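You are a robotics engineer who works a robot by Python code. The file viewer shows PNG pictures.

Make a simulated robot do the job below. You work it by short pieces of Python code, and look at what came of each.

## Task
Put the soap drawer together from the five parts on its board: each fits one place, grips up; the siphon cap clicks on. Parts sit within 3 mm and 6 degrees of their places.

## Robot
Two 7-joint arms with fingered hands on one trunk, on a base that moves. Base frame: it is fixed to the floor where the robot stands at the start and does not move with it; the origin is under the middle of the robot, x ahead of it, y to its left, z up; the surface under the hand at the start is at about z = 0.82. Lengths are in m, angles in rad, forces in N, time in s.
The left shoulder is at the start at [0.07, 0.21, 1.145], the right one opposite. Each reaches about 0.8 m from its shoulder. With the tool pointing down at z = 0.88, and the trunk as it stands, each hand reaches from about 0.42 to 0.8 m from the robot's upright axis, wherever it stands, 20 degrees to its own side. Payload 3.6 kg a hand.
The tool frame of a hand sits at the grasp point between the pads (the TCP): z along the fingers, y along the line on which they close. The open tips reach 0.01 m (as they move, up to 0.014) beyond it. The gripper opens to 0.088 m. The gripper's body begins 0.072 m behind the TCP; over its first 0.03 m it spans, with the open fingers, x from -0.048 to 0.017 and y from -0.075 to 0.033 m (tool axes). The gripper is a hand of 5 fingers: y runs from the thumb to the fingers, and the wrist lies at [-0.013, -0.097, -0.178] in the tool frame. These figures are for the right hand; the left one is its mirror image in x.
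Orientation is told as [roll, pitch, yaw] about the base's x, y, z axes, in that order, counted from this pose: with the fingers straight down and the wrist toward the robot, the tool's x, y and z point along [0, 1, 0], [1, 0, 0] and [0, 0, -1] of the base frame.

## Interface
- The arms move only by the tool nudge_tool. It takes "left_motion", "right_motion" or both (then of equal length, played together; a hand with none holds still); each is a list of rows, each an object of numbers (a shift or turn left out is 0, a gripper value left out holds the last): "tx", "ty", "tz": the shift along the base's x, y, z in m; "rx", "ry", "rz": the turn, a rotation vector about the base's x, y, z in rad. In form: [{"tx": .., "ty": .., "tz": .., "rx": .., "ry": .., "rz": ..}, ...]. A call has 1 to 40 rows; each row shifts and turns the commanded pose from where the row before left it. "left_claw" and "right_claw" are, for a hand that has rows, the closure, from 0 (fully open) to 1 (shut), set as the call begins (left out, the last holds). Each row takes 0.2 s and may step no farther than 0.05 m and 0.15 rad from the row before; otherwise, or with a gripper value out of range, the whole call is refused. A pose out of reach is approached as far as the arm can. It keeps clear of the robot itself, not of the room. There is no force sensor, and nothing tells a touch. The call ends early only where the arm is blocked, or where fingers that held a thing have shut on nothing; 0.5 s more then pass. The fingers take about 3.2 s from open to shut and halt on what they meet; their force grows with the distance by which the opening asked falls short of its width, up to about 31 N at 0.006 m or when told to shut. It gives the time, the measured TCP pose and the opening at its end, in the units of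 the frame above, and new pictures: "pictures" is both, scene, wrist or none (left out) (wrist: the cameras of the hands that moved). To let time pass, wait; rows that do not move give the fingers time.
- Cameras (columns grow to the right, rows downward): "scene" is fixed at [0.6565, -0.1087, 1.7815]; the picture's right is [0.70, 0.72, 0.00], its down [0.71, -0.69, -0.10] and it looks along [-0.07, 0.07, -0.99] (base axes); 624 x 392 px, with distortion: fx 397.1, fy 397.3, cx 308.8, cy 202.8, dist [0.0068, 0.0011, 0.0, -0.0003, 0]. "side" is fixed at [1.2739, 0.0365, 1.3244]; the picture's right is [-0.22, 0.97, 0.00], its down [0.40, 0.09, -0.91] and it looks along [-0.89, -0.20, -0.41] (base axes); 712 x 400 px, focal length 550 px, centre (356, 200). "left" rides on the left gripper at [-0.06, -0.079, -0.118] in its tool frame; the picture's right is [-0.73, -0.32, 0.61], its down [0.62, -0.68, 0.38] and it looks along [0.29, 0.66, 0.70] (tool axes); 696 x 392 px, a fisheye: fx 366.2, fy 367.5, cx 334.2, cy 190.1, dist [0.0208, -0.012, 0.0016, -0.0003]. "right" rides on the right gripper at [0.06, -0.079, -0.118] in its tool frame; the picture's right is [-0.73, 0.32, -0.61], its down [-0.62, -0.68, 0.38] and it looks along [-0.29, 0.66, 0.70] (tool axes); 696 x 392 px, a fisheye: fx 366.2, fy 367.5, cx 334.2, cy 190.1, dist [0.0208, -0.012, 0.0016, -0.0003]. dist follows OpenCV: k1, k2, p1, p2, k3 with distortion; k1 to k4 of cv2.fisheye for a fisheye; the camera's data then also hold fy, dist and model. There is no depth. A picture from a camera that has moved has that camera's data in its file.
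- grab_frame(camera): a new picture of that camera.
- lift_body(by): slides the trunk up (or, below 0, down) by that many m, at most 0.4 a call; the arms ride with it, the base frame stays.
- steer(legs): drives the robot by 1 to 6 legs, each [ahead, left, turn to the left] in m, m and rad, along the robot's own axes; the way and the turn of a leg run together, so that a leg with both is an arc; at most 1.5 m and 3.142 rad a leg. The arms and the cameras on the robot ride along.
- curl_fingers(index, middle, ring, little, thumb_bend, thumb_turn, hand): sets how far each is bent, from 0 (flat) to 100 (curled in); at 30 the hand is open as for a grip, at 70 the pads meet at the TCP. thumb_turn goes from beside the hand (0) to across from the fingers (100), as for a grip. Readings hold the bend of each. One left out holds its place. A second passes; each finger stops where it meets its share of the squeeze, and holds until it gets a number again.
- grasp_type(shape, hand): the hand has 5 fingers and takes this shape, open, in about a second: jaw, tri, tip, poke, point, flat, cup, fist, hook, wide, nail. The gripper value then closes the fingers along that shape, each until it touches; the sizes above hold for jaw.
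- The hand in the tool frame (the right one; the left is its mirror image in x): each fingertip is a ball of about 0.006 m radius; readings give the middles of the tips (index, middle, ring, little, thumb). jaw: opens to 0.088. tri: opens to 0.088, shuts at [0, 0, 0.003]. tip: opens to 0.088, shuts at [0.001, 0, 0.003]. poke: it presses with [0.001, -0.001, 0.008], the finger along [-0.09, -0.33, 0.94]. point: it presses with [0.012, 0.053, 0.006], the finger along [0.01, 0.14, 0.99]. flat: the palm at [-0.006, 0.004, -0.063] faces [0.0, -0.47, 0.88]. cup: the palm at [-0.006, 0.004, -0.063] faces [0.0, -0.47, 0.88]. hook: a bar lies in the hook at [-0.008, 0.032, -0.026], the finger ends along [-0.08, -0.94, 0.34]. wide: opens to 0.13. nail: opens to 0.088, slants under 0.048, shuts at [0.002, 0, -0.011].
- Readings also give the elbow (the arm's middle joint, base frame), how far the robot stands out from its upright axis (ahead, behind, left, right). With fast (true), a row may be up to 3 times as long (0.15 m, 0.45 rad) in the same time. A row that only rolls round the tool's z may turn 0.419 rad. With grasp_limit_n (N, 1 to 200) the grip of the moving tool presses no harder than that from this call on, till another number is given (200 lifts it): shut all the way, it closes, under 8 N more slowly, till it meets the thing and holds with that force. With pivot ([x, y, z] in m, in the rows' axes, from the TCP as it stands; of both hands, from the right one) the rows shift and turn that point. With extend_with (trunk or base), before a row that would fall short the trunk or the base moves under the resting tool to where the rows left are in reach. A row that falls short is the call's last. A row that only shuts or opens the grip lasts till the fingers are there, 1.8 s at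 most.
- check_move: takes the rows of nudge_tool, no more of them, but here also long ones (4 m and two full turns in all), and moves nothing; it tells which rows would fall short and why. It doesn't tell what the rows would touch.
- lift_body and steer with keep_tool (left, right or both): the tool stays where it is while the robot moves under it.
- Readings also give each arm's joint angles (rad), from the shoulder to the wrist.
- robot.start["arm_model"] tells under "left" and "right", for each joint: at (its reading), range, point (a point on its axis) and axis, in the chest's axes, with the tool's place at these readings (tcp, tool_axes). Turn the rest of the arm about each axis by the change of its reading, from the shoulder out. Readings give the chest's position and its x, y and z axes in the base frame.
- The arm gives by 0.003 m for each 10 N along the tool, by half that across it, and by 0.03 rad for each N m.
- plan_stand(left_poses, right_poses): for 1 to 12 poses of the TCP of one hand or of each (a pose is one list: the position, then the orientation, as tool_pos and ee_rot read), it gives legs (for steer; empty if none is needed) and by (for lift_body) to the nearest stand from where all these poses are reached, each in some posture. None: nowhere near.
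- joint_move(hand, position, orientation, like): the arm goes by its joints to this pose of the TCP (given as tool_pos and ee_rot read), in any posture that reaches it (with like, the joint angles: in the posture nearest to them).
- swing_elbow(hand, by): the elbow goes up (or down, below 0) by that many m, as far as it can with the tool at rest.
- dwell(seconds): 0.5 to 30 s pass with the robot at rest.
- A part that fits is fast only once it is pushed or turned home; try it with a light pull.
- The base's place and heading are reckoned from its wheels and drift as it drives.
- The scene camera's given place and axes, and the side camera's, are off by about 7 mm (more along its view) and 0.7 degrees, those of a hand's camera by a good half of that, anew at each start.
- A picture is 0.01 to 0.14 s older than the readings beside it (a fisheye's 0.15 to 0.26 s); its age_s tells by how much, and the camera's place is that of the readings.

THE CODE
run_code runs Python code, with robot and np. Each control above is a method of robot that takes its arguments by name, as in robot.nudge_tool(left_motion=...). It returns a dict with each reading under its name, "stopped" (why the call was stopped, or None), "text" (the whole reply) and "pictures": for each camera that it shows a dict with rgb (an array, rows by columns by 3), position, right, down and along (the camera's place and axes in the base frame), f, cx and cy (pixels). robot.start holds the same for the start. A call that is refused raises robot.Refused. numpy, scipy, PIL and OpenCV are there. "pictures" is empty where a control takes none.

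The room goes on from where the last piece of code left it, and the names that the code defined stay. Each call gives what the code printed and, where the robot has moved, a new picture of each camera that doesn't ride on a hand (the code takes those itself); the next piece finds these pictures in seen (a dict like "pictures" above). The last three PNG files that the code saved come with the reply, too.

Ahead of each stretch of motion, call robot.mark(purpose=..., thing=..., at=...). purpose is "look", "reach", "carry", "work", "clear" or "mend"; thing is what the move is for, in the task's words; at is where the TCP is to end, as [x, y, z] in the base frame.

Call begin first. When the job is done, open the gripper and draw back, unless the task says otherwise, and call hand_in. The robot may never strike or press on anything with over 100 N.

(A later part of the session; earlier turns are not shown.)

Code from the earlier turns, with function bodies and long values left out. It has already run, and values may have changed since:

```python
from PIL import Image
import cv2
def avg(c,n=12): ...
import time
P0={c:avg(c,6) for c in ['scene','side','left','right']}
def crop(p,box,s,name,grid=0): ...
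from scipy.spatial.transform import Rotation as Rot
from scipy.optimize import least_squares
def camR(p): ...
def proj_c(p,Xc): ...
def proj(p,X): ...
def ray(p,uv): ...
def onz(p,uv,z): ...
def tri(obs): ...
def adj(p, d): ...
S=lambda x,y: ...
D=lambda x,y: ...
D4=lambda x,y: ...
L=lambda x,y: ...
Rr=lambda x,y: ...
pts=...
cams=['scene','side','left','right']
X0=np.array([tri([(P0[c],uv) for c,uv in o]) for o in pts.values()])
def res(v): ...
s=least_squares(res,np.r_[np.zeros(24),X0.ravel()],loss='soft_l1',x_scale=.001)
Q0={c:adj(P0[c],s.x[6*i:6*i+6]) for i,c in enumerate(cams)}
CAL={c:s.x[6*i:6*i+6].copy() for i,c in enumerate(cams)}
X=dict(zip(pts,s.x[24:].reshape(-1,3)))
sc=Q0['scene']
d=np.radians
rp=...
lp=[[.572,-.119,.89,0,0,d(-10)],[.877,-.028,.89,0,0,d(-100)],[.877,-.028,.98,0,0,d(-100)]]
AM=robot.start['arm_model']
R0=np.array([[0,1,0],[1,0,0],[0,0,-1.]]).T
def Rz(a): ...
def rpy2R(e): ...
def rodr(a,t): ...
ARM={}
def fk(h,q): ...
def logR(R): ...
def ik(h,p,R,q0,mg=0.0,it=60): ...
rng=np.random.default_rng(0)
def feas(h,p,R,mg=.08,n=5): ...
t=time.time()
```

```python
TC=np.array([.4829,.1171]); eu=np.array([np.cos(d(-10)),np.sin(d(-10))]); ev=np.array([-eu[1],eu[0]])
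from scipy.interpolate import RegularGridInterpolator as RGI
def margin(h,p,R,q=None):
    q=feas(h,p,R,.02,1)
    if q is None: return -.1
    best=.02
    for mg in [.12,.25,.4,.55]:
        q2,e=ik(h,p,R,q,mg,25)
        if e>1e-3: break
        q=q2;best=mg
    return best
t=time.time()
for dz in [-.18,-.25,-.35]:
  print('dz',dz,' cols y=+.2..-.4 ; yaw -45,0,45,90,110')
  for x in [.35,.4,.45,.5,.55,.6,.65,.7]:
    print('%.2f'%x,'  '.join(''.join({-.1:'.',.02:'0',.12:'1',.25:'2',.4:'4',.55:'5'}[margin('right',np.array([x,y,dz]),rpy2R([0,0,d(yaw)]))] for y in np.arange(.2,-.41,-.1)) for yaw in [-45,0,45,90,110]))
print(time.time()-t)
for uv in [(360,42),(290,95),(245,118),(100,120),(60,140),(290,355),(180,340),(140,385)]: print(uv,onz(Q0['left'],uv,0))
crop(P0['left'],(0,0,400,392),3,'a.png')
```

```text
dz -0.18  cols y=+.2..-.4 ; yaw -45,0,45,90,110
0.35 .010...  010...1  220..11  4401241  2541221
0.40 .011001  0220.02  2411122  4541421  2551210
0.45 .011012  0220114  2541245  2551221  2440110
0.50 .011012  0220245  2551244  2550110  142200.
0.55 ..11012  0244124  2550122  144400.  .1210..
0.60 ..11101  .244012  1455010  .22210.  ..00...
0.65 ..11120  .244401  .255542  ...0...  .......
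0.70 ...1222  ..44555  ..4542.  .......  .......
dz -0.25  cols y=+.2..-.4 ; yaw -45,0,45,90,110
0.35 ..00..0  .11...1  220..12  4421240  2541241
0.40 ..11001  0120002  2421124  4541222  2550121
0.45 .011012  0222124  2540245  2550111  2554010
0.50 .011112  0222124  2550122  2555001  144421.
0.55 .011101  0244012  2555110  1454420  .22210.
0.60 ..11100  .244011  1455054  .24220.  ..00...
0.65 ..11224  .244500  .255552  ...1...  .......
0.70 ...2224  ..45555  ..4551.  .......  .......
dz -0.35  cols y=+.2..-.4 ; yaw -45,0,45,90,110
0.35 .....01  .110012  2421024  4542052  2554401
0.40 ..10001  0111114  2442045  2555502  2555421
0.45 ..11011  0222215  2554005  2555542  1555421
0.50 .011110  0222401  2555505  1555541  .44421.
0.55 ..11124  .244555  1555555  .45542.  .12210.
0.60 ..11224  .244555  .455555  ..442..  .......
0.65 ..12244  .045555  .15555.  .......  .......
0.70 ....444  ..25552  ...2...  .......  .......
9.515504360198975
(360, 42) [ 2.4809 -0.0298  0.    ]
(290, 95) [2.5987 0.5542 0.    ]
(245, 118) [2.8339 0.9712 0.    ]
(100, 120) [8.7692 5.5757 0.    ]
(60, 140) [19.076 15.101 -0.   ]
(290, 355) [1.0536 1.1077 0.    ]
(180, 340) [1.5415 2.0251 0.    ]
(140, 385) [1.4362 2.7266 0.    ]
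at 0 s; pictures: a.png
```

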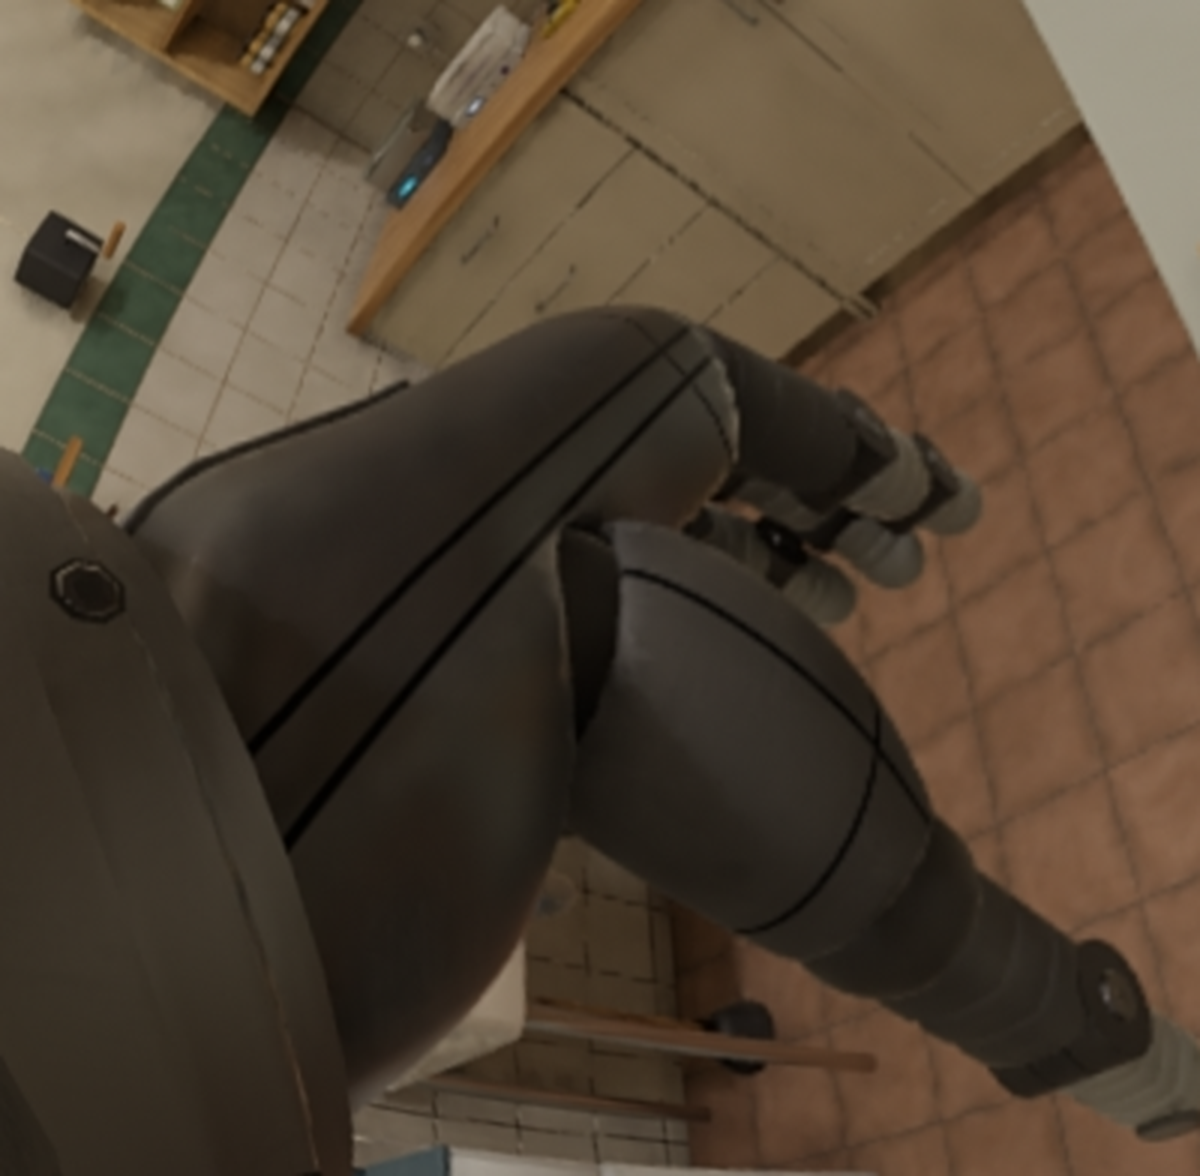

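```python
lp=[[.7026,-.1403,.866,0,0,d(-110)],[.8254,-.0971,.872,0,0,d(-110)],[.6756,-.1942,.893,0,0,d(166)],[.6756,-.1942,.97,0,0,d(166)],[.809,-.188,.895,0,0,d(-100)],
[.6919,-.1011,.895,0,0,d(-100)],[.6919,-.1011,.97,0,0,d(-100)],[.885,-.18,.90,0,0,d(-100)],[.885,-.18,.98,0,0,d(-100)],[.7097,-.0198,.85,0,0,d(-144)],[.829,-.084,.895,0,0,d(170)]]
rp=[[.572,-.119,.89,0,0,d(-10)],[.877,-.028,.89,0,0,d(-100)],[.877,-.028,.96,0,0,d(-100)]]
for kw in [dict(right_poses=rp),dict(left_poses=lp),dict(left_poses=lp,right_poses=rp)]:
    r=robot.plan_stand(**kw); print(r['text'])
def margin2(h,p,R,n=6):
    best=-.1;m=ARM[h];bq=None
    for s_ in [m['at']]+[rng.uniform(m['lo'],m['hi']) for i in range(n)]:
        q=s_
        for mg in [.02,.1,.2,.3,.4,.5]:
            q,e=ik(h,p,R,q,mg,30)
            if e>1e-3: break
            if mg>best: best=mg;bq=q
    return best,bq
for u0,v0,hd,cz in [(.31,.32,-100,1.145),(.31,.32,-100,1.2),(.26,.32,-100,1.2),(.24,.33,-100,1.2),(.24,.33,-100,1.145),(.38,.36,-100,1.2)]:
    b=np.r_[TC+u0*eu+v0*ev,cz]; Rb=Rz(d(hd))
    print(u0,v0,hd,cz,b,[margin2('left',Rb.T@(p[:3]-b),Rb.T@rpy2R(p[3:]))[0] for p in lp],[margin2('right',Rb.T@(p[:3]-b),Rb.T@rpy2R(p[3:]))[0] for p in rp])
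```

```text
legs: [[0.375, 0.375, 0.0]]
by: 0.0
legs: [[0.675, 0.375, 0.0], [0.0, 0.0, -1.571]]
by: 0.0
legs: None
by: None
0.31 0.32 -100 1.145 [0.8438 0.3784 1.145 ] [0.4, 0.3, 0.4, 0.3, 0.4, 0.3, 0.4, 0.4, 0.4, 0.4, 0.5] [-0.1, 0.2, 0.2]
0.31 0.32 -100 1.2 [0.8438 0.3784 1.2   ] [0.4, 0.3, 0.3, 0.4, 0.4, 0.3, 0.3, 0.4, 0.4, 0.5, 0.5] [0.5, 0.2, 0.2]
0.26 0.32 -100 1.2 [0.7945 0.3871 1.2   ] [0.4, 0.4, 0.4, 0.4, 0.4, 0.3, 0.3, 0.4, 0.4, 0.4, 0.5] [0.02, -0.1, 0.1]
0.24 0.33 -100 1.2 [0.7766 0.4004 1.2   ] [0.4, 0.4, 0.4, 0.3, 0.4, 0.3, 0.3, 0.5, 0.4, 0.4, 0.5] [0.5, 0.02, 0.1]
0.24 0.33 -100 1.145 [0.7766 0.4004 1.145 ] [0.4, 0.3, 0.3, 0.3, 0.4, 0.3, 0.3, 0.4, 0.4, 0.4, 0.5] [0.5, 0.1, 0.1]
0.38 0.36 -100 1.2 [0.9196 0.4056 1.2   ] [0.3, 0.4, -0.1, -0.1, 0.4, 0.2, 0.2, 0.4, 0.4, 0.5, 0.5] [0.02, 0.2, 0.3]
at 0 s; pictures: scene, side
```

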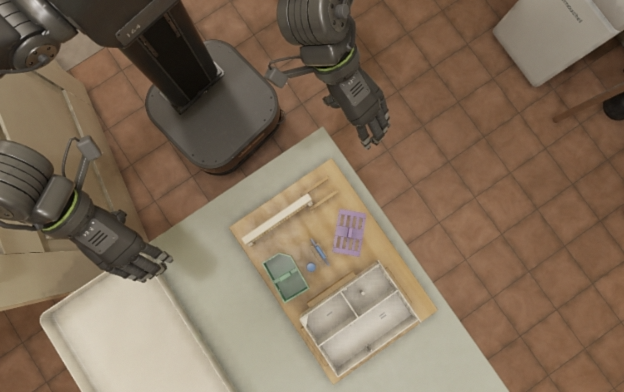

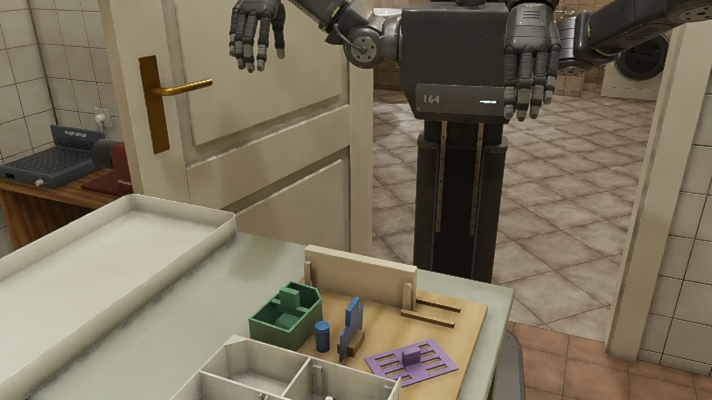

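```python
import pickle
for c in ['scene','side']: P0[c]=avg(c,10)
pickle.dump(P0,open('P0.pkl','wb'))
def leg(cur,tgt):
    dx=np.array(tgt[:2])-cur[:2]; th=tgt[2]-cur[2]
    v=Rz(-cur[2]-th/2)[:2,:2]@dx/np.sinc(th/2/np.pi)
    return [float(v[0]),float(v[1]),float(th)]
robot.mark(purpose='reach',thing='siphon cap',at=[.80,-.185,1.15])
cur=np.array(robot.start['robot x, y, heading'])
r=robot.steer(legs=[leg(cur,[.38,.50,d(-58)])]); print(r['stopped'],r['robot x, y, heading'])
cur=np.array(r['robot x, y, heading'])
P1={c:robot.grab_frame(camera=c)['pictures'][c] for c in ['left','right']}
if r['stopped'] is None and np.linalg.norm(cur[:2]-[.38,.5])<.06:
    r=robot.steer(legs=[leg(cur,[.826,.39,d(-100)])])
print(r['text']); last=r
P2={c:avg(c,4) for c in ['left','right']}
Image.fromarray(np.vstack([np.hstack([P1['left']['rgb'],P1['right']['rgb']]),np.hstack([P2['left']['rgb'],P2['right']['rgb']])])).save('c.png')
```

```text
None [0.3806, 0.5018, -1.031]
t: 7.3
left_tool_pos: [0.7999, -0.1809, 1.1483]
left_ee_rot: [0.002, 0.002, -1.75]
left_opening: 0.0877
left_shape: jaw
left_bend: [30.0, 30.0, 30.0, 30.0, 30.0, 97.0]
left_fingertips: [[-0.0048, 0.0491, 0.002], [0.009, 0.0495, 0.0019], [0.0235, 0.0493, -0.0002], [0.0358, 0.0485, -0.0165], [0.0002, -0.0504, 0.0003]]
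left_joint angles: [2.077, 0.525, -1.669, 1.646, 1.435, -1.414, 1.136]
left_elbow: [1.1064, 0.0148, 1.2785]
right_tool_pos: [0.4615, -0.0341, 1.1737]
right_ee_rot: [0.003, 0.0, -1.751]
right_opening: 0.0875
right_shape: jaw
right_bend: [30.0, 30.0, 30.0, 30.0, 30.0, 97.0]
right_fingertips: [[0.0054, 0.0494, 0.0022], [-0.0092, 0.0503, 0.0033], [-0.0234, 0.0499, 0.0001], [-0.0358, 0.048, -0.016], [0.0001, -0.05, 0.0007]]
right_joint angles: [-0.18, 2.222, 0.532, 1.962, 1.852, -1.059, 0.74]
right_elbow: [0.3631, 0.3375, 1.335]
trunk travel left (down, up): [-0.681, 0.259]
robot x, y, heading: [0.822, 0.3847, -1.753]
stands out: [0.627, 0.267, 0.404, 0.526]
chest position: [0.8245, 0.3835, 1.1446]
chest axes: [[-0.179, -0.9838, -0.0023], [0.9839, -0.179, 0.0009], [-0.0013, -0.0021, 1.0]]
at 7 s; pictures: scene, side, c.png
```

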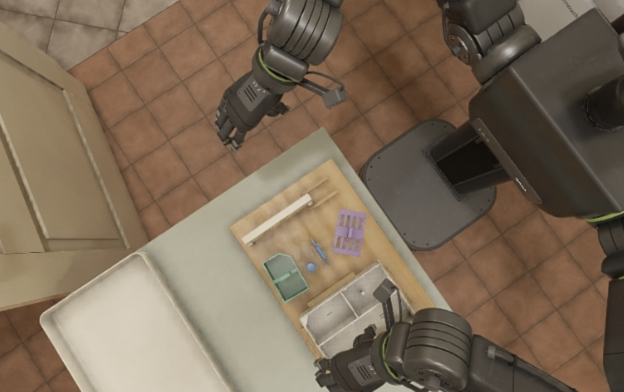

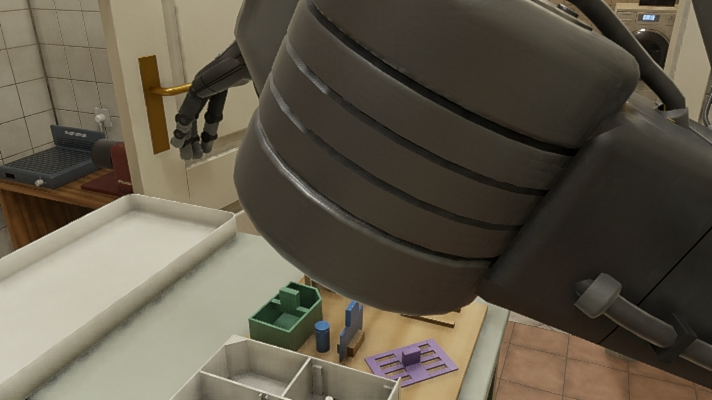

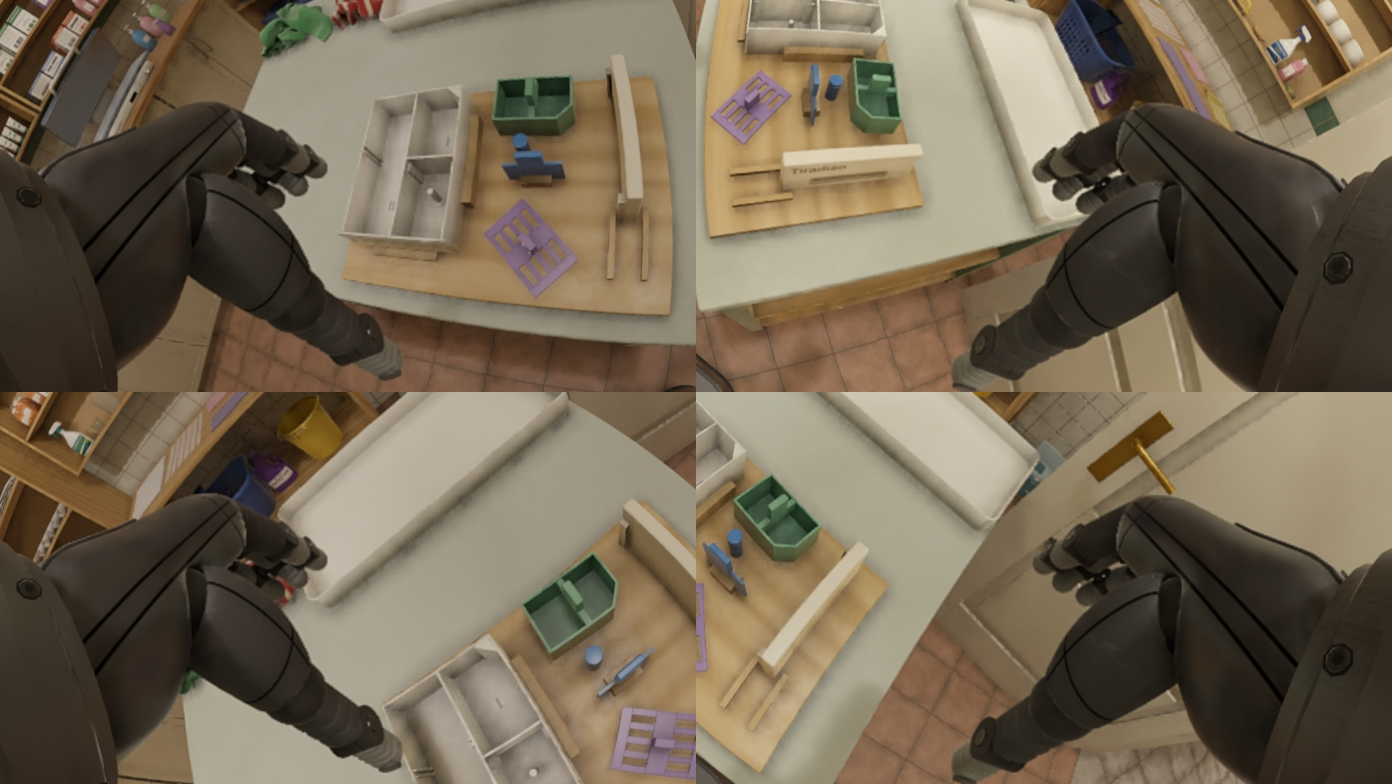

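```python
pickle.dump((P0,P1,P2),open('P0.pkl','wb'))
crop(P1['left'],(335,45,675,300),5,'a.png')
crop(P2['left'],(376,100,696,392),5,'b.png')
crop(P2['right'],(0,0,200,340),4,'c.png')
```

```text
at 7 s; pictures: a.png, b.png, c.png
```

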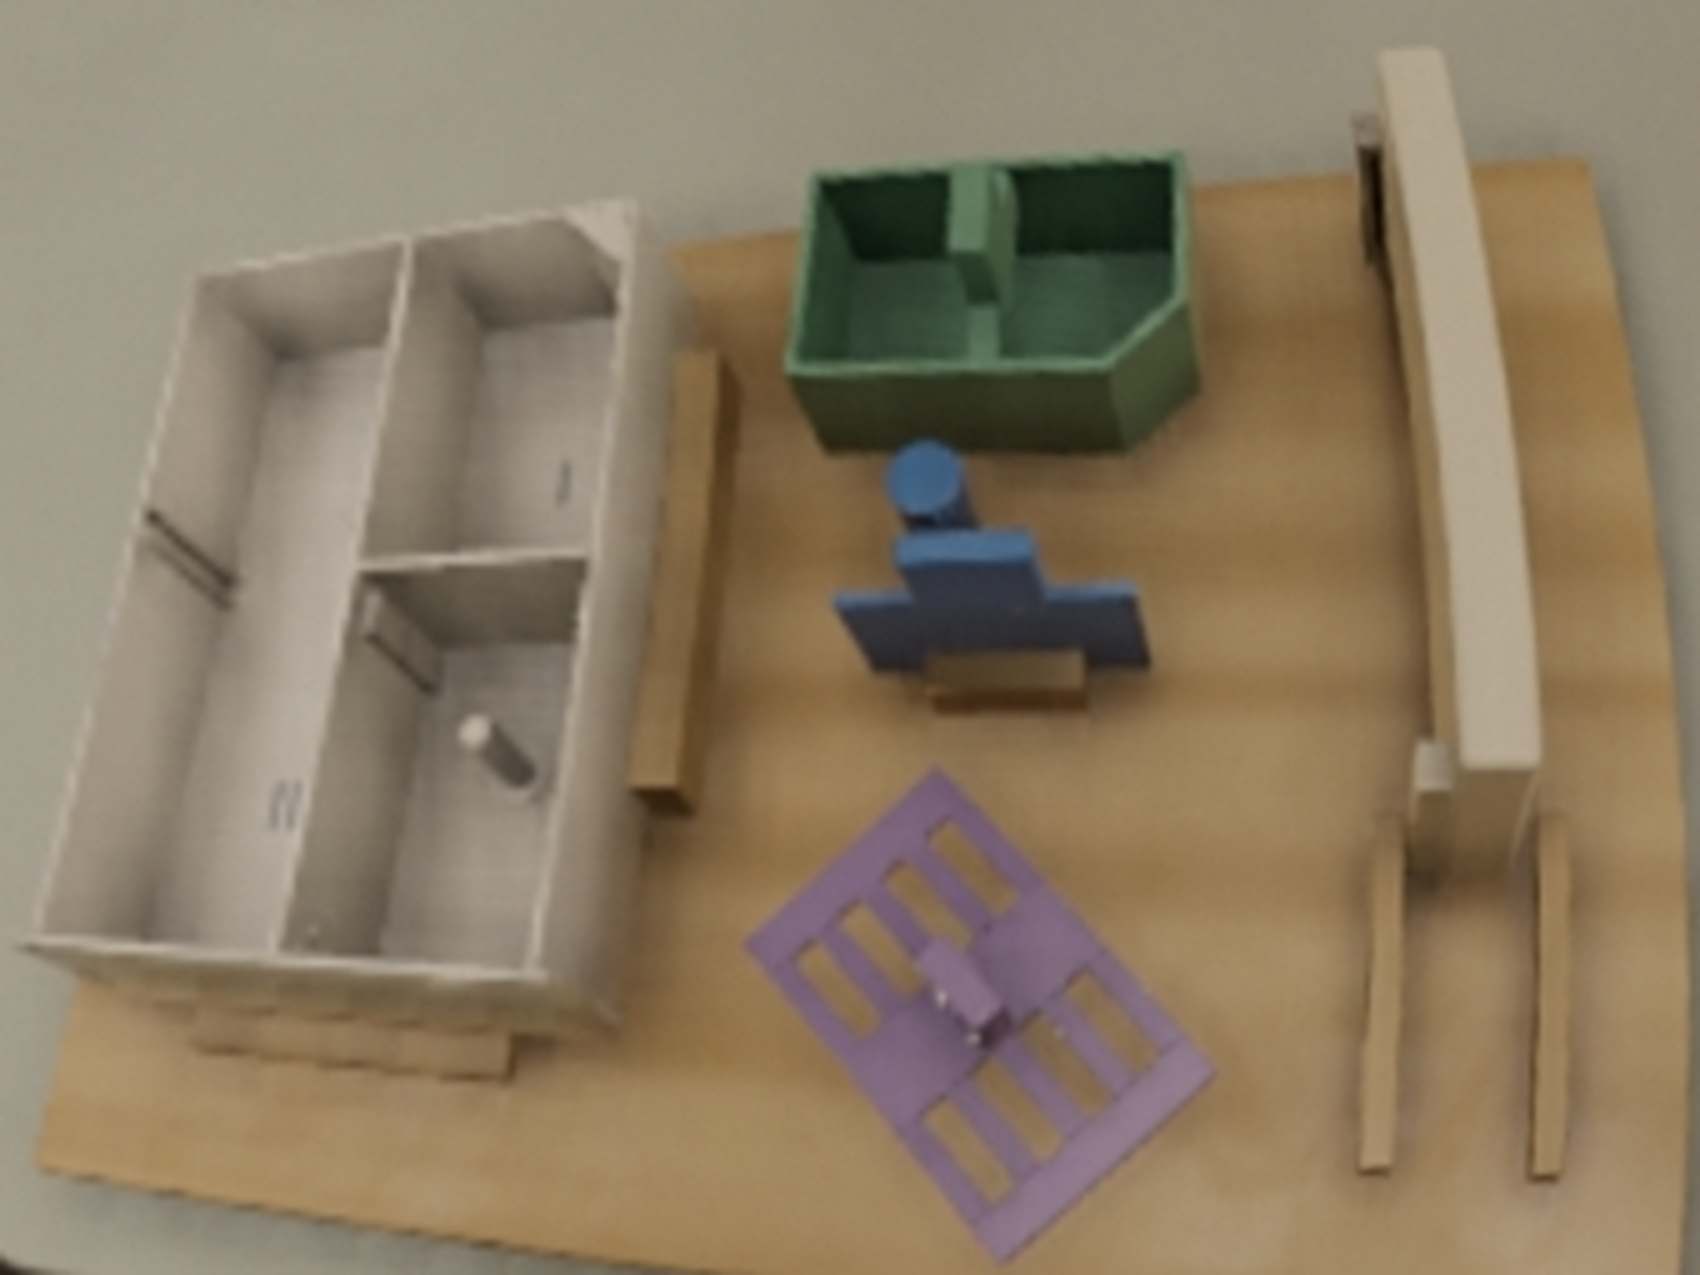

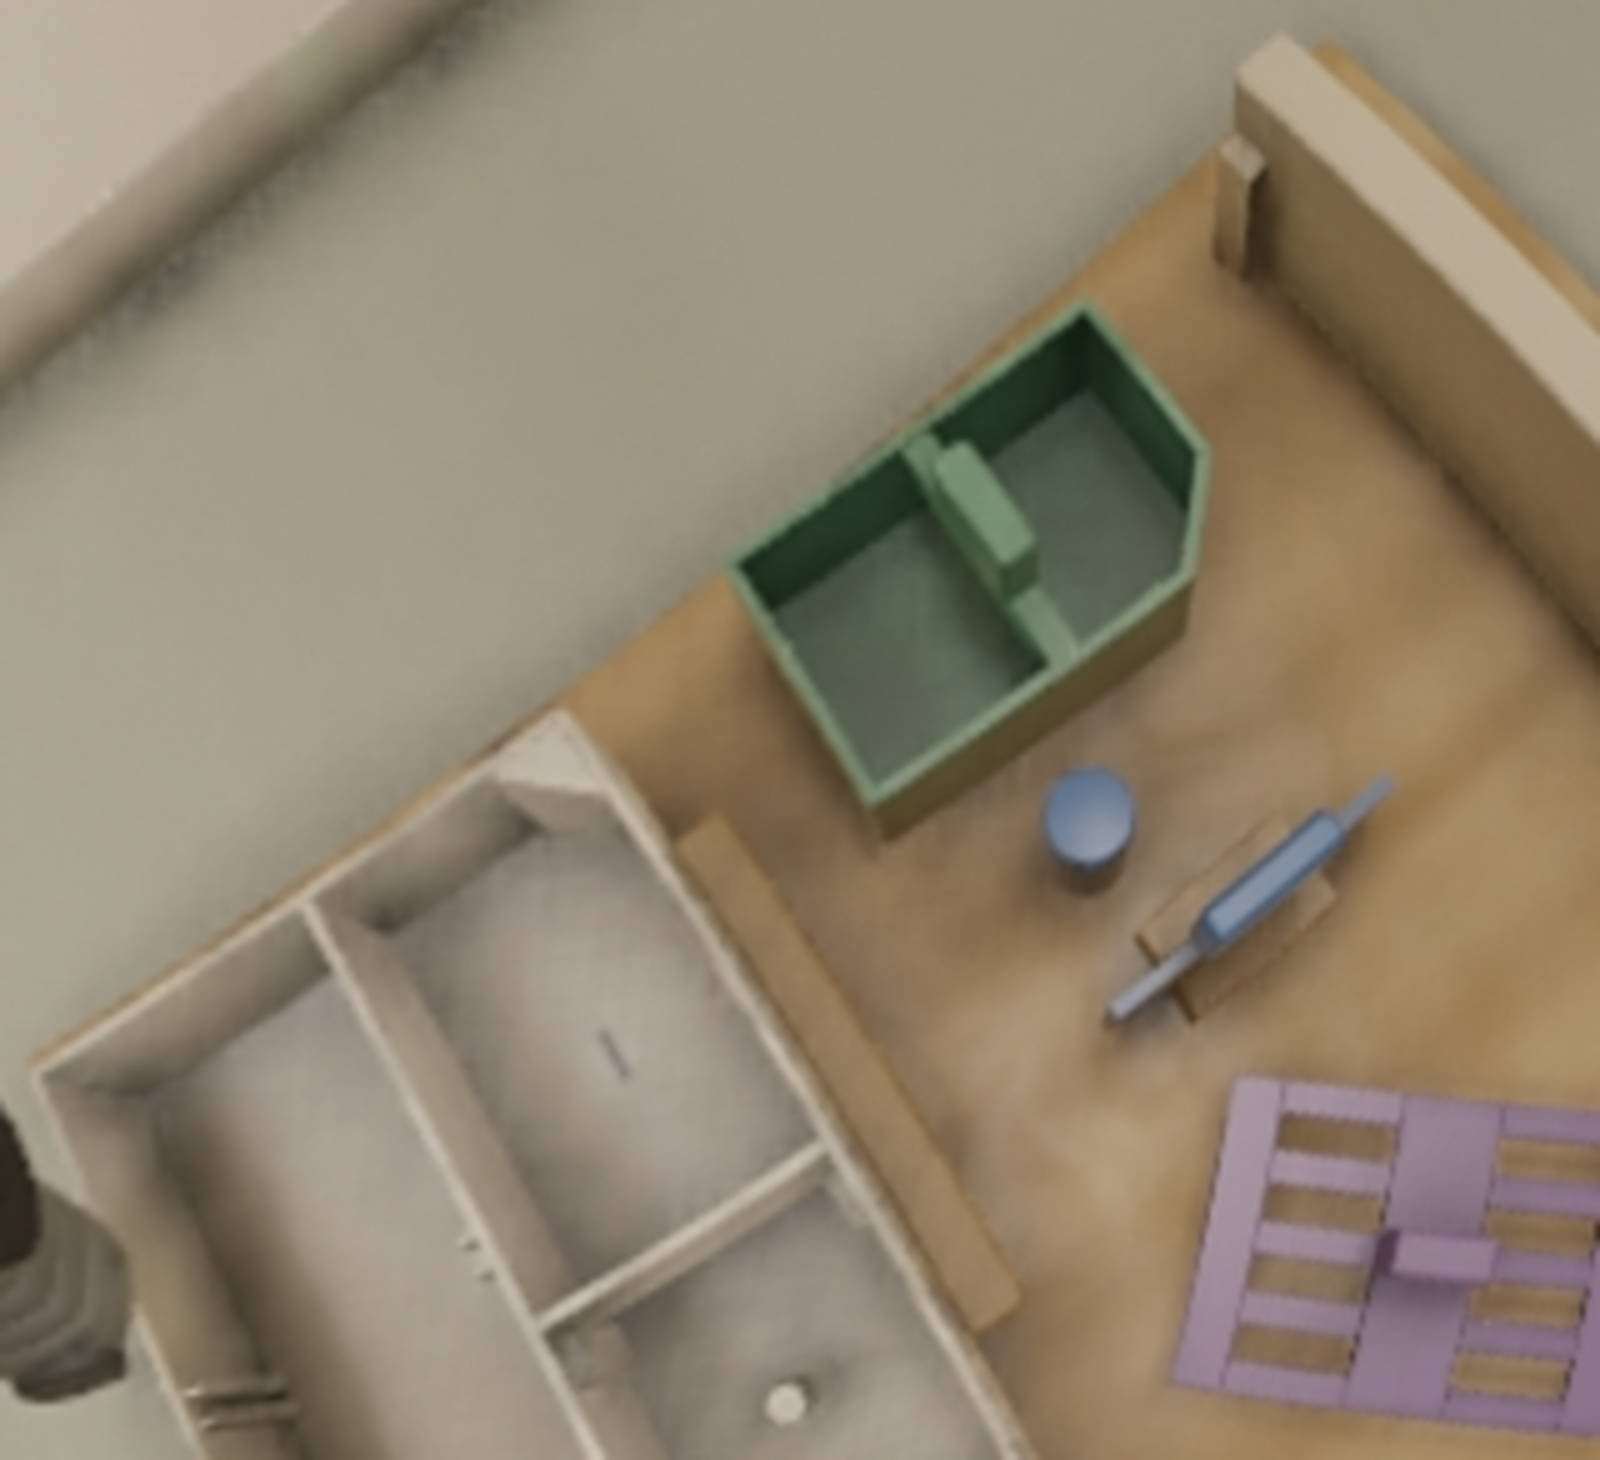

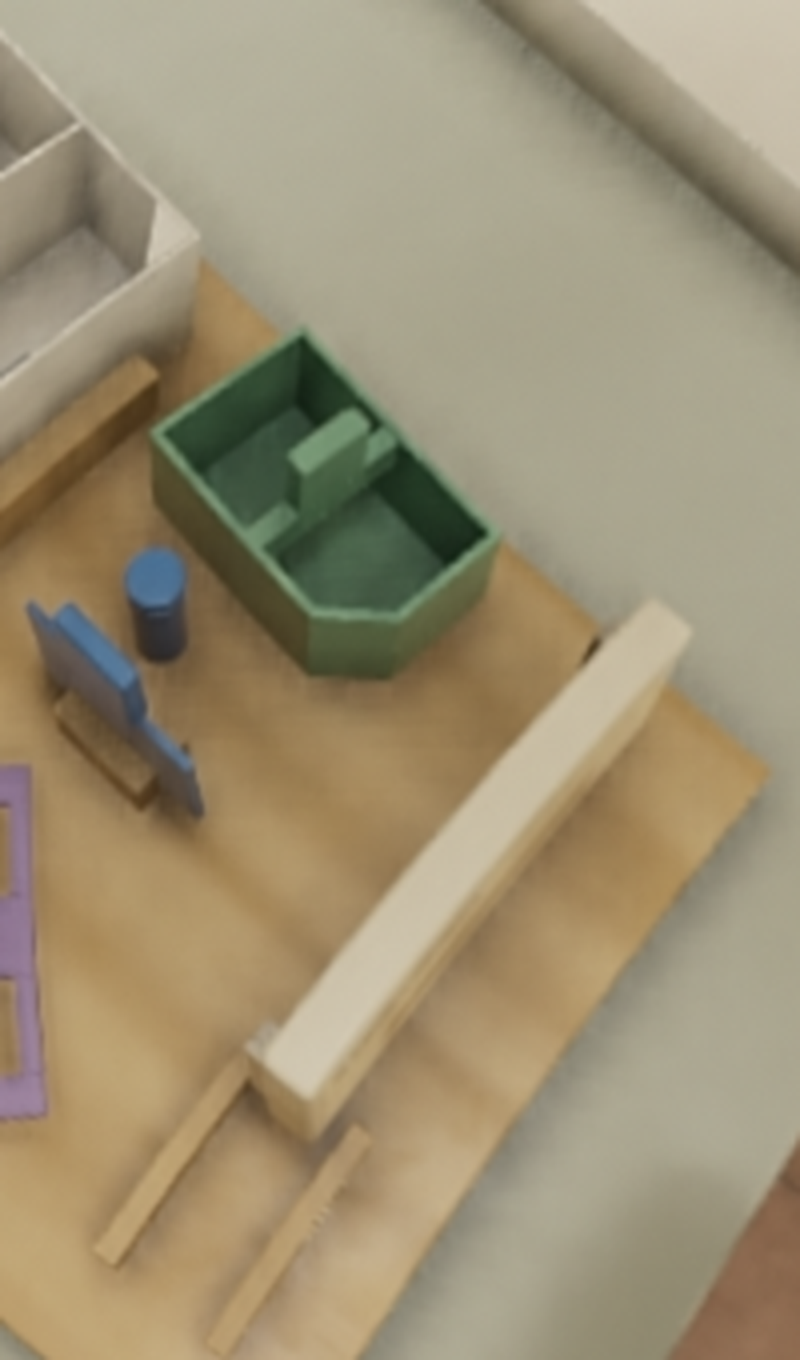

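```python
src=r'''
from scipy.ndimage import map_coordinates
def box(x0,x1,y0,y1,z0,z1): return (np.array([[x0,y0],[x1,y0],[x1,y1],[x0,y1]]),z0,z1)
def cyl(x,y,r,z0,z1,n=24):
    a=np.arange(n)*2*np.pi/n; return (np.c_[x+r*np.cos(a),y+r*np.sin(a)],z0,z1)
def g_dr(p):
    W,L,H,t,m,c,f=[p['dr.'+k] for k in ['W','L','H','t','m','c','f']]; ch=p['dr.ch']; sv,sg,rw,rd=p['dr.sv'],p['dr.sg'],p['dr.rw'],p['dr.rd']; ft=p['dr.ft']
    o=[box(0,t,0,L,0,H),box(W-t,W,0,L,0,H),box(0,W,0,t,0,H),box(0,W,L-t,L,0,H),box(-f,0,L-ft,L,0,H),box(W,W+f,L-ft,L,0,H),box(m-t/2,m+t/2,0,L,0,H),box(0,m,c-t/2,c+t/2,0,H),box(0,W,0,L,0,p['dr.fl']),
       (np.array([[t,t],[t+ch,t],[t,t+ch]]),0,H),cyl(p['dr.tu'],p['dr.tv'],p['dr.tr'],0,p['dr.th'])]
    for x0,x1 in [(m+t/2,m+t/2+rd),(W-t-rd,W-t)]:
        o+=[box(x0,x1,sv-sg/2-rw,sv-sg/2,0,p['dr.rh']),box(x0,x1,sv+sg/2,sv+sg/2+rw,0,p['dr.rh'])]
    return o
def g_cup(p):
    a,b,H,t,ch=p['cup.L']/2,p['cup.W']/2,p['cup.H'],p['cup.t'],p['cup.ch']
    O=np.array([[-a,-b],[a,-b],[a,b],[-a+ch,b],[-a,b-ch]]); k=t*.4142
    I=np.array([[-a+t,-b+t],[a-t,-b+t],[a-t,b-t],[-a+ch+k,b-t],[-a+t,b-ch-k]])
    o=[(np.array([O[i],O[(i+1)%5],I[(i+1)%5],I[i]]),0,H) for i in range(5)]+[(O,0,2.)]
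    tt,tw=p['cup.tt']/2,p['cup.tw']/2
    return o+[box(-tt,tt,-tw,tw,H-4,p['cup.th']),box(-tt,tt,-b+t,b-t,H-6,p['cup.bh'])]
def g_div(p):
    a,t,tw,tt=p['div.L']/2,p['div.t']/2,p['div.tw']/2,p['div.tt']/2
    return [box(-a,a,-t,t,0,p['div.H']),box(-tw,tw,-tt,tt,p['div.H'],p['div.th'])]
def g_cap(p): return [cyl(0,0,p['cap.r'],0,p['cap.H']-4),cyl(0,0,p['cap.r2'],p['cap.H']-4,p['cap.H'])]
def g_gr(p):
    a,b,tw,tt=p['gr.L']/2,p['gr.W']/2,p['gr.tw']/2,p['gr.tt']/2
    return [box(-a,a,-b,b,0,p['gr.H']),box(-tw,tw,-tt,tt,p['gr.H'],p['gr.th'])]
def g_pan(p):
    # x along the panel, hooks toward -y, y=0 is the back face
    a,T,H,ho,hi,hl,hd,hg,hh=[p['pan.'+k] for k in ['a','T','H','ho','hi','hl','hd','hg','hh']]
    return [box(-a,a,0,T,0,H),box(hi,ho,-hd,0,0,hh),box(hl,ho,-hd,-hg,0,hh),box(-ho,-hi,-hd,0,0,hh),box(-ho,-hl,-hd,-hg,0,hh)]
GEO=dict(dr=g_dr,cup=g_cup,div=g_div,cap=g_cap,gr=g_gr,pan=g_pan)
def edges(prs):
    A=[];B=[]
    for P_,z0,z1 in prs:
        n=len(P_); lo=np.empty((n,3)); lo[:,:2]=P_; hi=lo.copy(); lo[:,2]=z0; hi[:,2]=z1; j=(np.arange(n)+1)%n
        A+=[hi,lo,lo];B+=[hi[j],lo[j],hi]
    return np.vstack(A),np.vstack(B)
def pose(p,n):
    # mm and degrees
    R=Rz(np.radians(p[n+':yaw'])); rx,ry=p.get(n+':rx',0),p.get(n+':ry',0)
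    if rx or ry: R=cv2.Rodrigues(np.radians([rx,ry,0.]))[0]@R
    return R,np.array([p[n+':x'],p[n+':y'],p.get(n+':z',p['zb'])])
def vcam(p,v):
    c=v['pic']; k=v['cam']
    dd=np.array([p.get('cal.%s.%d'%(k,i),0) for i in range(6)])/1000
    R=v.setdefault('R_',camR(c)); t=c['position']+R@dd[:3]; R=R@cv2.Rodrigues(dd[3:])[0]
    e=np.array([p.get('v.%s.%d'%(v['name'],i),0) for i in range(6)])/1000
    piv=v.get('piv',c['position']); E=cv2.Rodrigues(e[3:])[0]
    return E@R,(piv+E@(t-piv)+e[:3])*1000
def vpic(p,v):
    R,t=vcam(p,v); q=dict(v['pic']); q['position']=t/1000; q['right'],q['down'],q['along']=R.T; return q
def cast(p,v,C,Dv):
    best=np.full(len(Dv),1e9); nn=np.zeros((len(Dv),3)); oid=np.full(len(Dv),-1)
    for io,(o,pn) in enumerate(v['objs'].items()):
        R,t=pose(p,pn); c=R.T@(C-t); dv=Dv@R
        for P_,z0,z1 in GEO[o](p):
            e=np.roll(P_,-1,0)-P_; n=np.c_[e[:,1],-e[:,0],np.zeros(len(e))]; n/=np.linalg.norm(n,axis=1)[:,None]+1e-12
            off=np.r_[(n[:,:2]*P_).sum(1),z1,-z0]; n=np.vstack([n,[0,0,1],[0,0,-1]])
            den=dv@n.T; num=off-n@c; tt=num/np.where(np.abs(den)<1e-12,1e-12,den)
            tin=np.where(den<0,tt,-1e9); k=tin.argmax(1); ti=tin.max(1); to=np.where(den>=0,tt,1e9).min(1)
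            h=(ti<to)&(ti>0)&(ti<best); best[h]=ti[h]; nn[h]=n[k[h]]@R.T; oid[h]=io
    return best,nn,oid
def samples(p,v,step=3,only=None):
    Rc,C=vcam(p,v); out={}; Hh,Ww=v['pic']['rgb'].shape[:2]; f=v['pic']['f']
    for o,pn in v['objs'].items():
        if only and o not in only: continue
        R,t=pose(p,pn); A,B=edges(GEO[o](p)); A=A@R.T+t; B=B@R.T+t
        ua=proj_c(v['pic'],(A-C)@Rc); ub=proj_c(v['pic'],(B-C)@Rc); n=np.clip(np.round(np.linalg.norm(ua-ub,axis=1)/step),1,600).astype(int)
        ei=np.repeat(np.arange(len(A)),n); s_=np.concatenate([(np.arange(k)+.5)/k for k in n])
        Xw=A[ei]+s_[:,None]*(B-A)[ei]; T=(B-A)[ei]; T/=np.linalg.norm(T,axis=1)[:,None]+1e-12
        uv=proj_c(v['pic'],(Xw-C)@Rc); ok=(uv[:,0]>4)&(uv[:,0]<Ww-5)&(uv[:,1]>4)&(uv[:,1]<Hh-5)&(((Xw-C)@Rc)[:,2]>0)
        if v.get('mask') is not None:
            iu=np.clip(np.round(uv).astype(int),0,[Ww-1,Hh-1]); ok&=~v['mask'][iu[:,1],iu[:,0]]
        ei,s_,Xw,T,uv=ei[ok],s_[ok],Xw[ok],T[ok],uv[ok]
        if not len(ei): continue
        dv=Xw-C; dist=np.linalg.norm(dv,axis=1); dv/=dist[:,None]; N=np.cross(dv,T); sn=np.linalg.norm(N,axis=1); N/=sn[:,None]+1e-12
        t1,n1,o1=cast(p,v,C,dv+N*.04/f); t2,n2,o2=cast(p,v,C,dv-N*.04/f)
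        ok=(np.abs(np.minimum(t1,t2)-dist)<.8)&(((n1*n2).sum(1)<.85)|(np.abs(t1-t2)>1.5))&(sn>.1)
        sil=np.abs(t1-t2)>1.5
        tg=proj_c(v['pic'],(Xw+.1*T-C)@Rc)-uv; tg/=np.linalg.norm(tg,axis=1)[:,None]+1e-12
        out[o]=dict(ei=ei[ok],s=s_[ok],uv=uv[ok],n=np.c_[-tg[:,1],tg[:,0]][ok],sil=sil[ok])
    return out
def match(p,v,rad,only=None,thr=3.0):
    sm=samples(p,v,3,only); im=v.setdefault('im_',cv2.GaussianBlur(v['pic']['rgb'].astype(np.float32),(0,0),.5))
    ks=np.arange(-rad-.75,rad+.76,.25); out={}
    for o,m in sm.items():
        if not len(m['ei']): continue
        tg=np.c_[m['n'][:,1],-m['n'][:,0]]; pr=0
        for a in [-1.2,0,1.2]:
            g=(m['uv'][:,None]+ks[None,:,None]*m['n'][:,None]+a*tg[:,None]).astype(np.float32)
            pr=pr+cv2.remap(im,g[...,0],g[...,1],cv2.INTER_CUBIC,borderMode=cv2.BORDER_REPLICATE)/3
        G=np.linalg.norm(pr[:,4:]-pr[:,:-4],axis=2)/1.732; kk=ks[2:-2]
        pk=np.zeros_like(G,bool); pk[:,1:-1]=(G[:,1:-1]>=G[:,:-2])&(G[:,1:-1]>G[:,2:])
        sc_=np.where(pk&(G>thr),np.sqrt(G)*np.exp(-.5*(kk/(.6*rad))**2),0); j=sc_.argmax(1); ok=sc_.max(1)>0
        j=np.clip(j,1,len(kk)-2); i=np.arange(len(j)); a,b,c=G[i,j-1],G[i,j],G[i,j+1]
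        off=kk[j]+.25*np.clip(.5*(a-c)/(a-2*b+c-1e-9),-.5,.5)
        w=np.clip(b/12,.2,1)
        if ok.any(): out[o]=dict(ei=m['ei'][ok],s=m['s'][ok],n=m['n'][ok],uv=(m['uv']+off[:,None]*m['n'])[ok],w=w[ok])
    return out
def vres(p,v,M,EC):
    Rc,C=vcam(p,v); r=[np.zeros(0)]
    for o,m in M.items():
        if o not in EC: EC[o]=edges(GEO[o](p))
        A,B=EC[o]; R,t=pose(p,v['objs'][o]); Xw=(A[m['ei']]+m['s'][:,None]*(B-A)[m['ei']])@R.T+t
        r.append(((proj_c(v['pic'],(Xw-C)@Rc)-m['uv'])*m['n']).sum(1))
    return np.concatenate(r)
def fit(p,views,free,rads=(3,2,1.5,1.5),only=None,sig=1.0,verbose=True,extra=None):
    # free: name -> (prior mean, sigma)
    p=dict(p); names=list(free)
    for k in names: p.setdefault(k,free[k][0])
    mu=np.array([free[k][0] for k in names]); sg=np.array([free[k][1] for k in names])
    for rad in rads:
        Ms=[match(p,v,rad,only) for v in views]
        for it in range(2):
            Hs=np.diag(1/sg**2); g=(np.array([p[k] for k in names])-mu)/sg**2; EC={}; ECs={k:({} if k.split('.')[0] in GEO else EC) for k in names}; st=[]
            for v,M in zip(views,Ms):
                if not M: continue
                r0=vres(p,v,M,EC); w=np.concatenate([m['w'] for m in M.values()])**2/(1+(r0/(.3*rad))**2)/sig**2*v.get('wt',1)
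                idx=[i for i,k in enumerate(names) if k=='zb' or k.startswith('cal.%s.'%v['cam']) or k.startswith('v.%s.'%v['name']) or k.split('.')[0] in M or k.split(':')[0] in [v['objs'][o] for o in M]]
                if not idx: continue
                J=np.zeros((len(r0),len(idx)))
                for j,i in enumerate(idx):
                    q=dict(p); q[names[i]]+=.01; J[:,j]=(vres(q,v,M,ECs[names[i]])-r0)/.01
                Hs[np.ix_(idx,idx)]+=J.T@(J*w[:,None]); g[idx]+=J.T@(w*r0); st.append('%s:%d/%.2f'%(v['name'],len(r0),np.median(np.abs(r0))))
            if extra:
                r0=extra(p); J=np.zeros((len(r0),len(names)))
                for i,k in enumerate(names):
                    q=dict(p); q[k]+=.01; J[:,i]=(extra(q)-r0)/.01
                Hs+=J.T@J; g+=J.T@r0
            dx=-np.linalg.solve(Hs,g)
            for k,x in zip(names,dx): p[k]+=x
    sd=dict(zip(names,np.sqrt(np.diag(np.linalg.inv(Hs)))))
    if verbose: print(' '.join(st))
    return p,sd
def show(p,v,bx,s,name,only=None,side=False):
    im0=np.array(Image.fromarray(v['pic']['rgb']).crop(bx).resize((int((bx[2]-bx[0])*s),int((bx[3]-bx[1])*s)),Image.LANCZOS)); im=im0.copy()
    for o,m in samples(p,v,2.5,only).items():
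        for u in m['uv']: cv2.circle(im,(int(((u[0]+.5-bx[0])*s-.5)*16),int(((u[1]+.5-bx[1])*s-.5)*16)),18,(255,0,0) if o=='dr' else (255,255,0),-1,cv2.LINE_AA,4)
    Image.fromarray(np.hstack([im0,im]) if side else im).save(name)
def pp(p,sd,pre):
    for a in pre: print(' '.join('%s=%.2f(%.2f)'%(k,p[k],sd.get(k,0)) for k in p if k.startswith(a)))
'''
exec(src)
p={'zb':835.}
dims={'dr':dict(W=147,L=217,H=54,t=2.4,m=69,c=108.5,f=6.7,ft=2.4,ch=17,sv=92.5,sg=5,rw=2,rd=4,rh=54,fl=2.4,tu=35.2,tv=148,tr=4,th=37),
'cup':dict(L=102,W=63.5,H=44,t=2.4,ch=19,tt=8,tw=26,th=68,bh=44),'div':dict(L=73,t=3,H=48,tw=30,tt=7,th=71),'cap':dict(r=9,r2=9.3,H=38),
'gr':dict(L=102,W=64,H=3,tw=22,tt=8,th=24),'pan':dict(a=88,T=15,H=70,ho=85,hi=82,hl=75,hd=8,hg=5,hh=52)}
for o in dims:
    for k,x in dims[o].items(): p[o+'.'+k]=float(x)
for n,(x,y,a) in dict(dr0=(765,-236.9,-10),cup0=(675.6,-194,-14),div0=(691.9,-101.1,-12),cap0=(702.6,-140.3,0),gr0=(709.7,-19.8,-54),pan0=(579.5,-120.5,80.2)).items():
    p[n+':x'],p[n+':y'],p[n+':yaw']=float(x),float(y),float(a)
OBJ={o:o+'0' for o in GEO}
def handmask(h):
    m=np.zeros((392,696),np.uint8)
    poly=np.array([(0,140),(80,120),(215,95),(250,110),(335,155),(330,190),(290,210),(330,285),(385,315),(410,360),(405,392),(0,392)])
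    if h=='right': poly=np.array([(696,150),(580,125),(455,95),(420,110),(330,160),(335,190),(380,215),(335,295),(275,325),(250,360),(250,392),(696,392)])
    cv2.fillPoly(m,[poly],1); return m>0
def mkview(name,cam,pic,mask=None,piv=None):
    v=dict(name=name,cam=cam,pic=pic,objs=dict(OBJ),mask=mask)
    if piv is not None: v['piv']=np.array(piv)
    return v
V={}
for c in cams: V[c+'0']=mkview(c+'0',c,P0[c],handmask(c) if c in('left','right') else None)
for i,PP in [(1,P1),(2,P2)]:
    for c in PP: V[c+str(i)]=mkview(c+str(i),c,PP[c],handmask(c))
for c in cams:
    for i in range(6): p['cal.%s.%d'%(c,i)]=CAL[c][i]*1000
show(p,V['left1'],(335,45,675,300),4,'a.png');show(p,V['left2'],(376,100,696,392),4,'b.png');show(p,V['left0'],(396,0,696,300),4,'c.png')
```

```text
at 7 s; pictures: a.png, b.png, c.png
```

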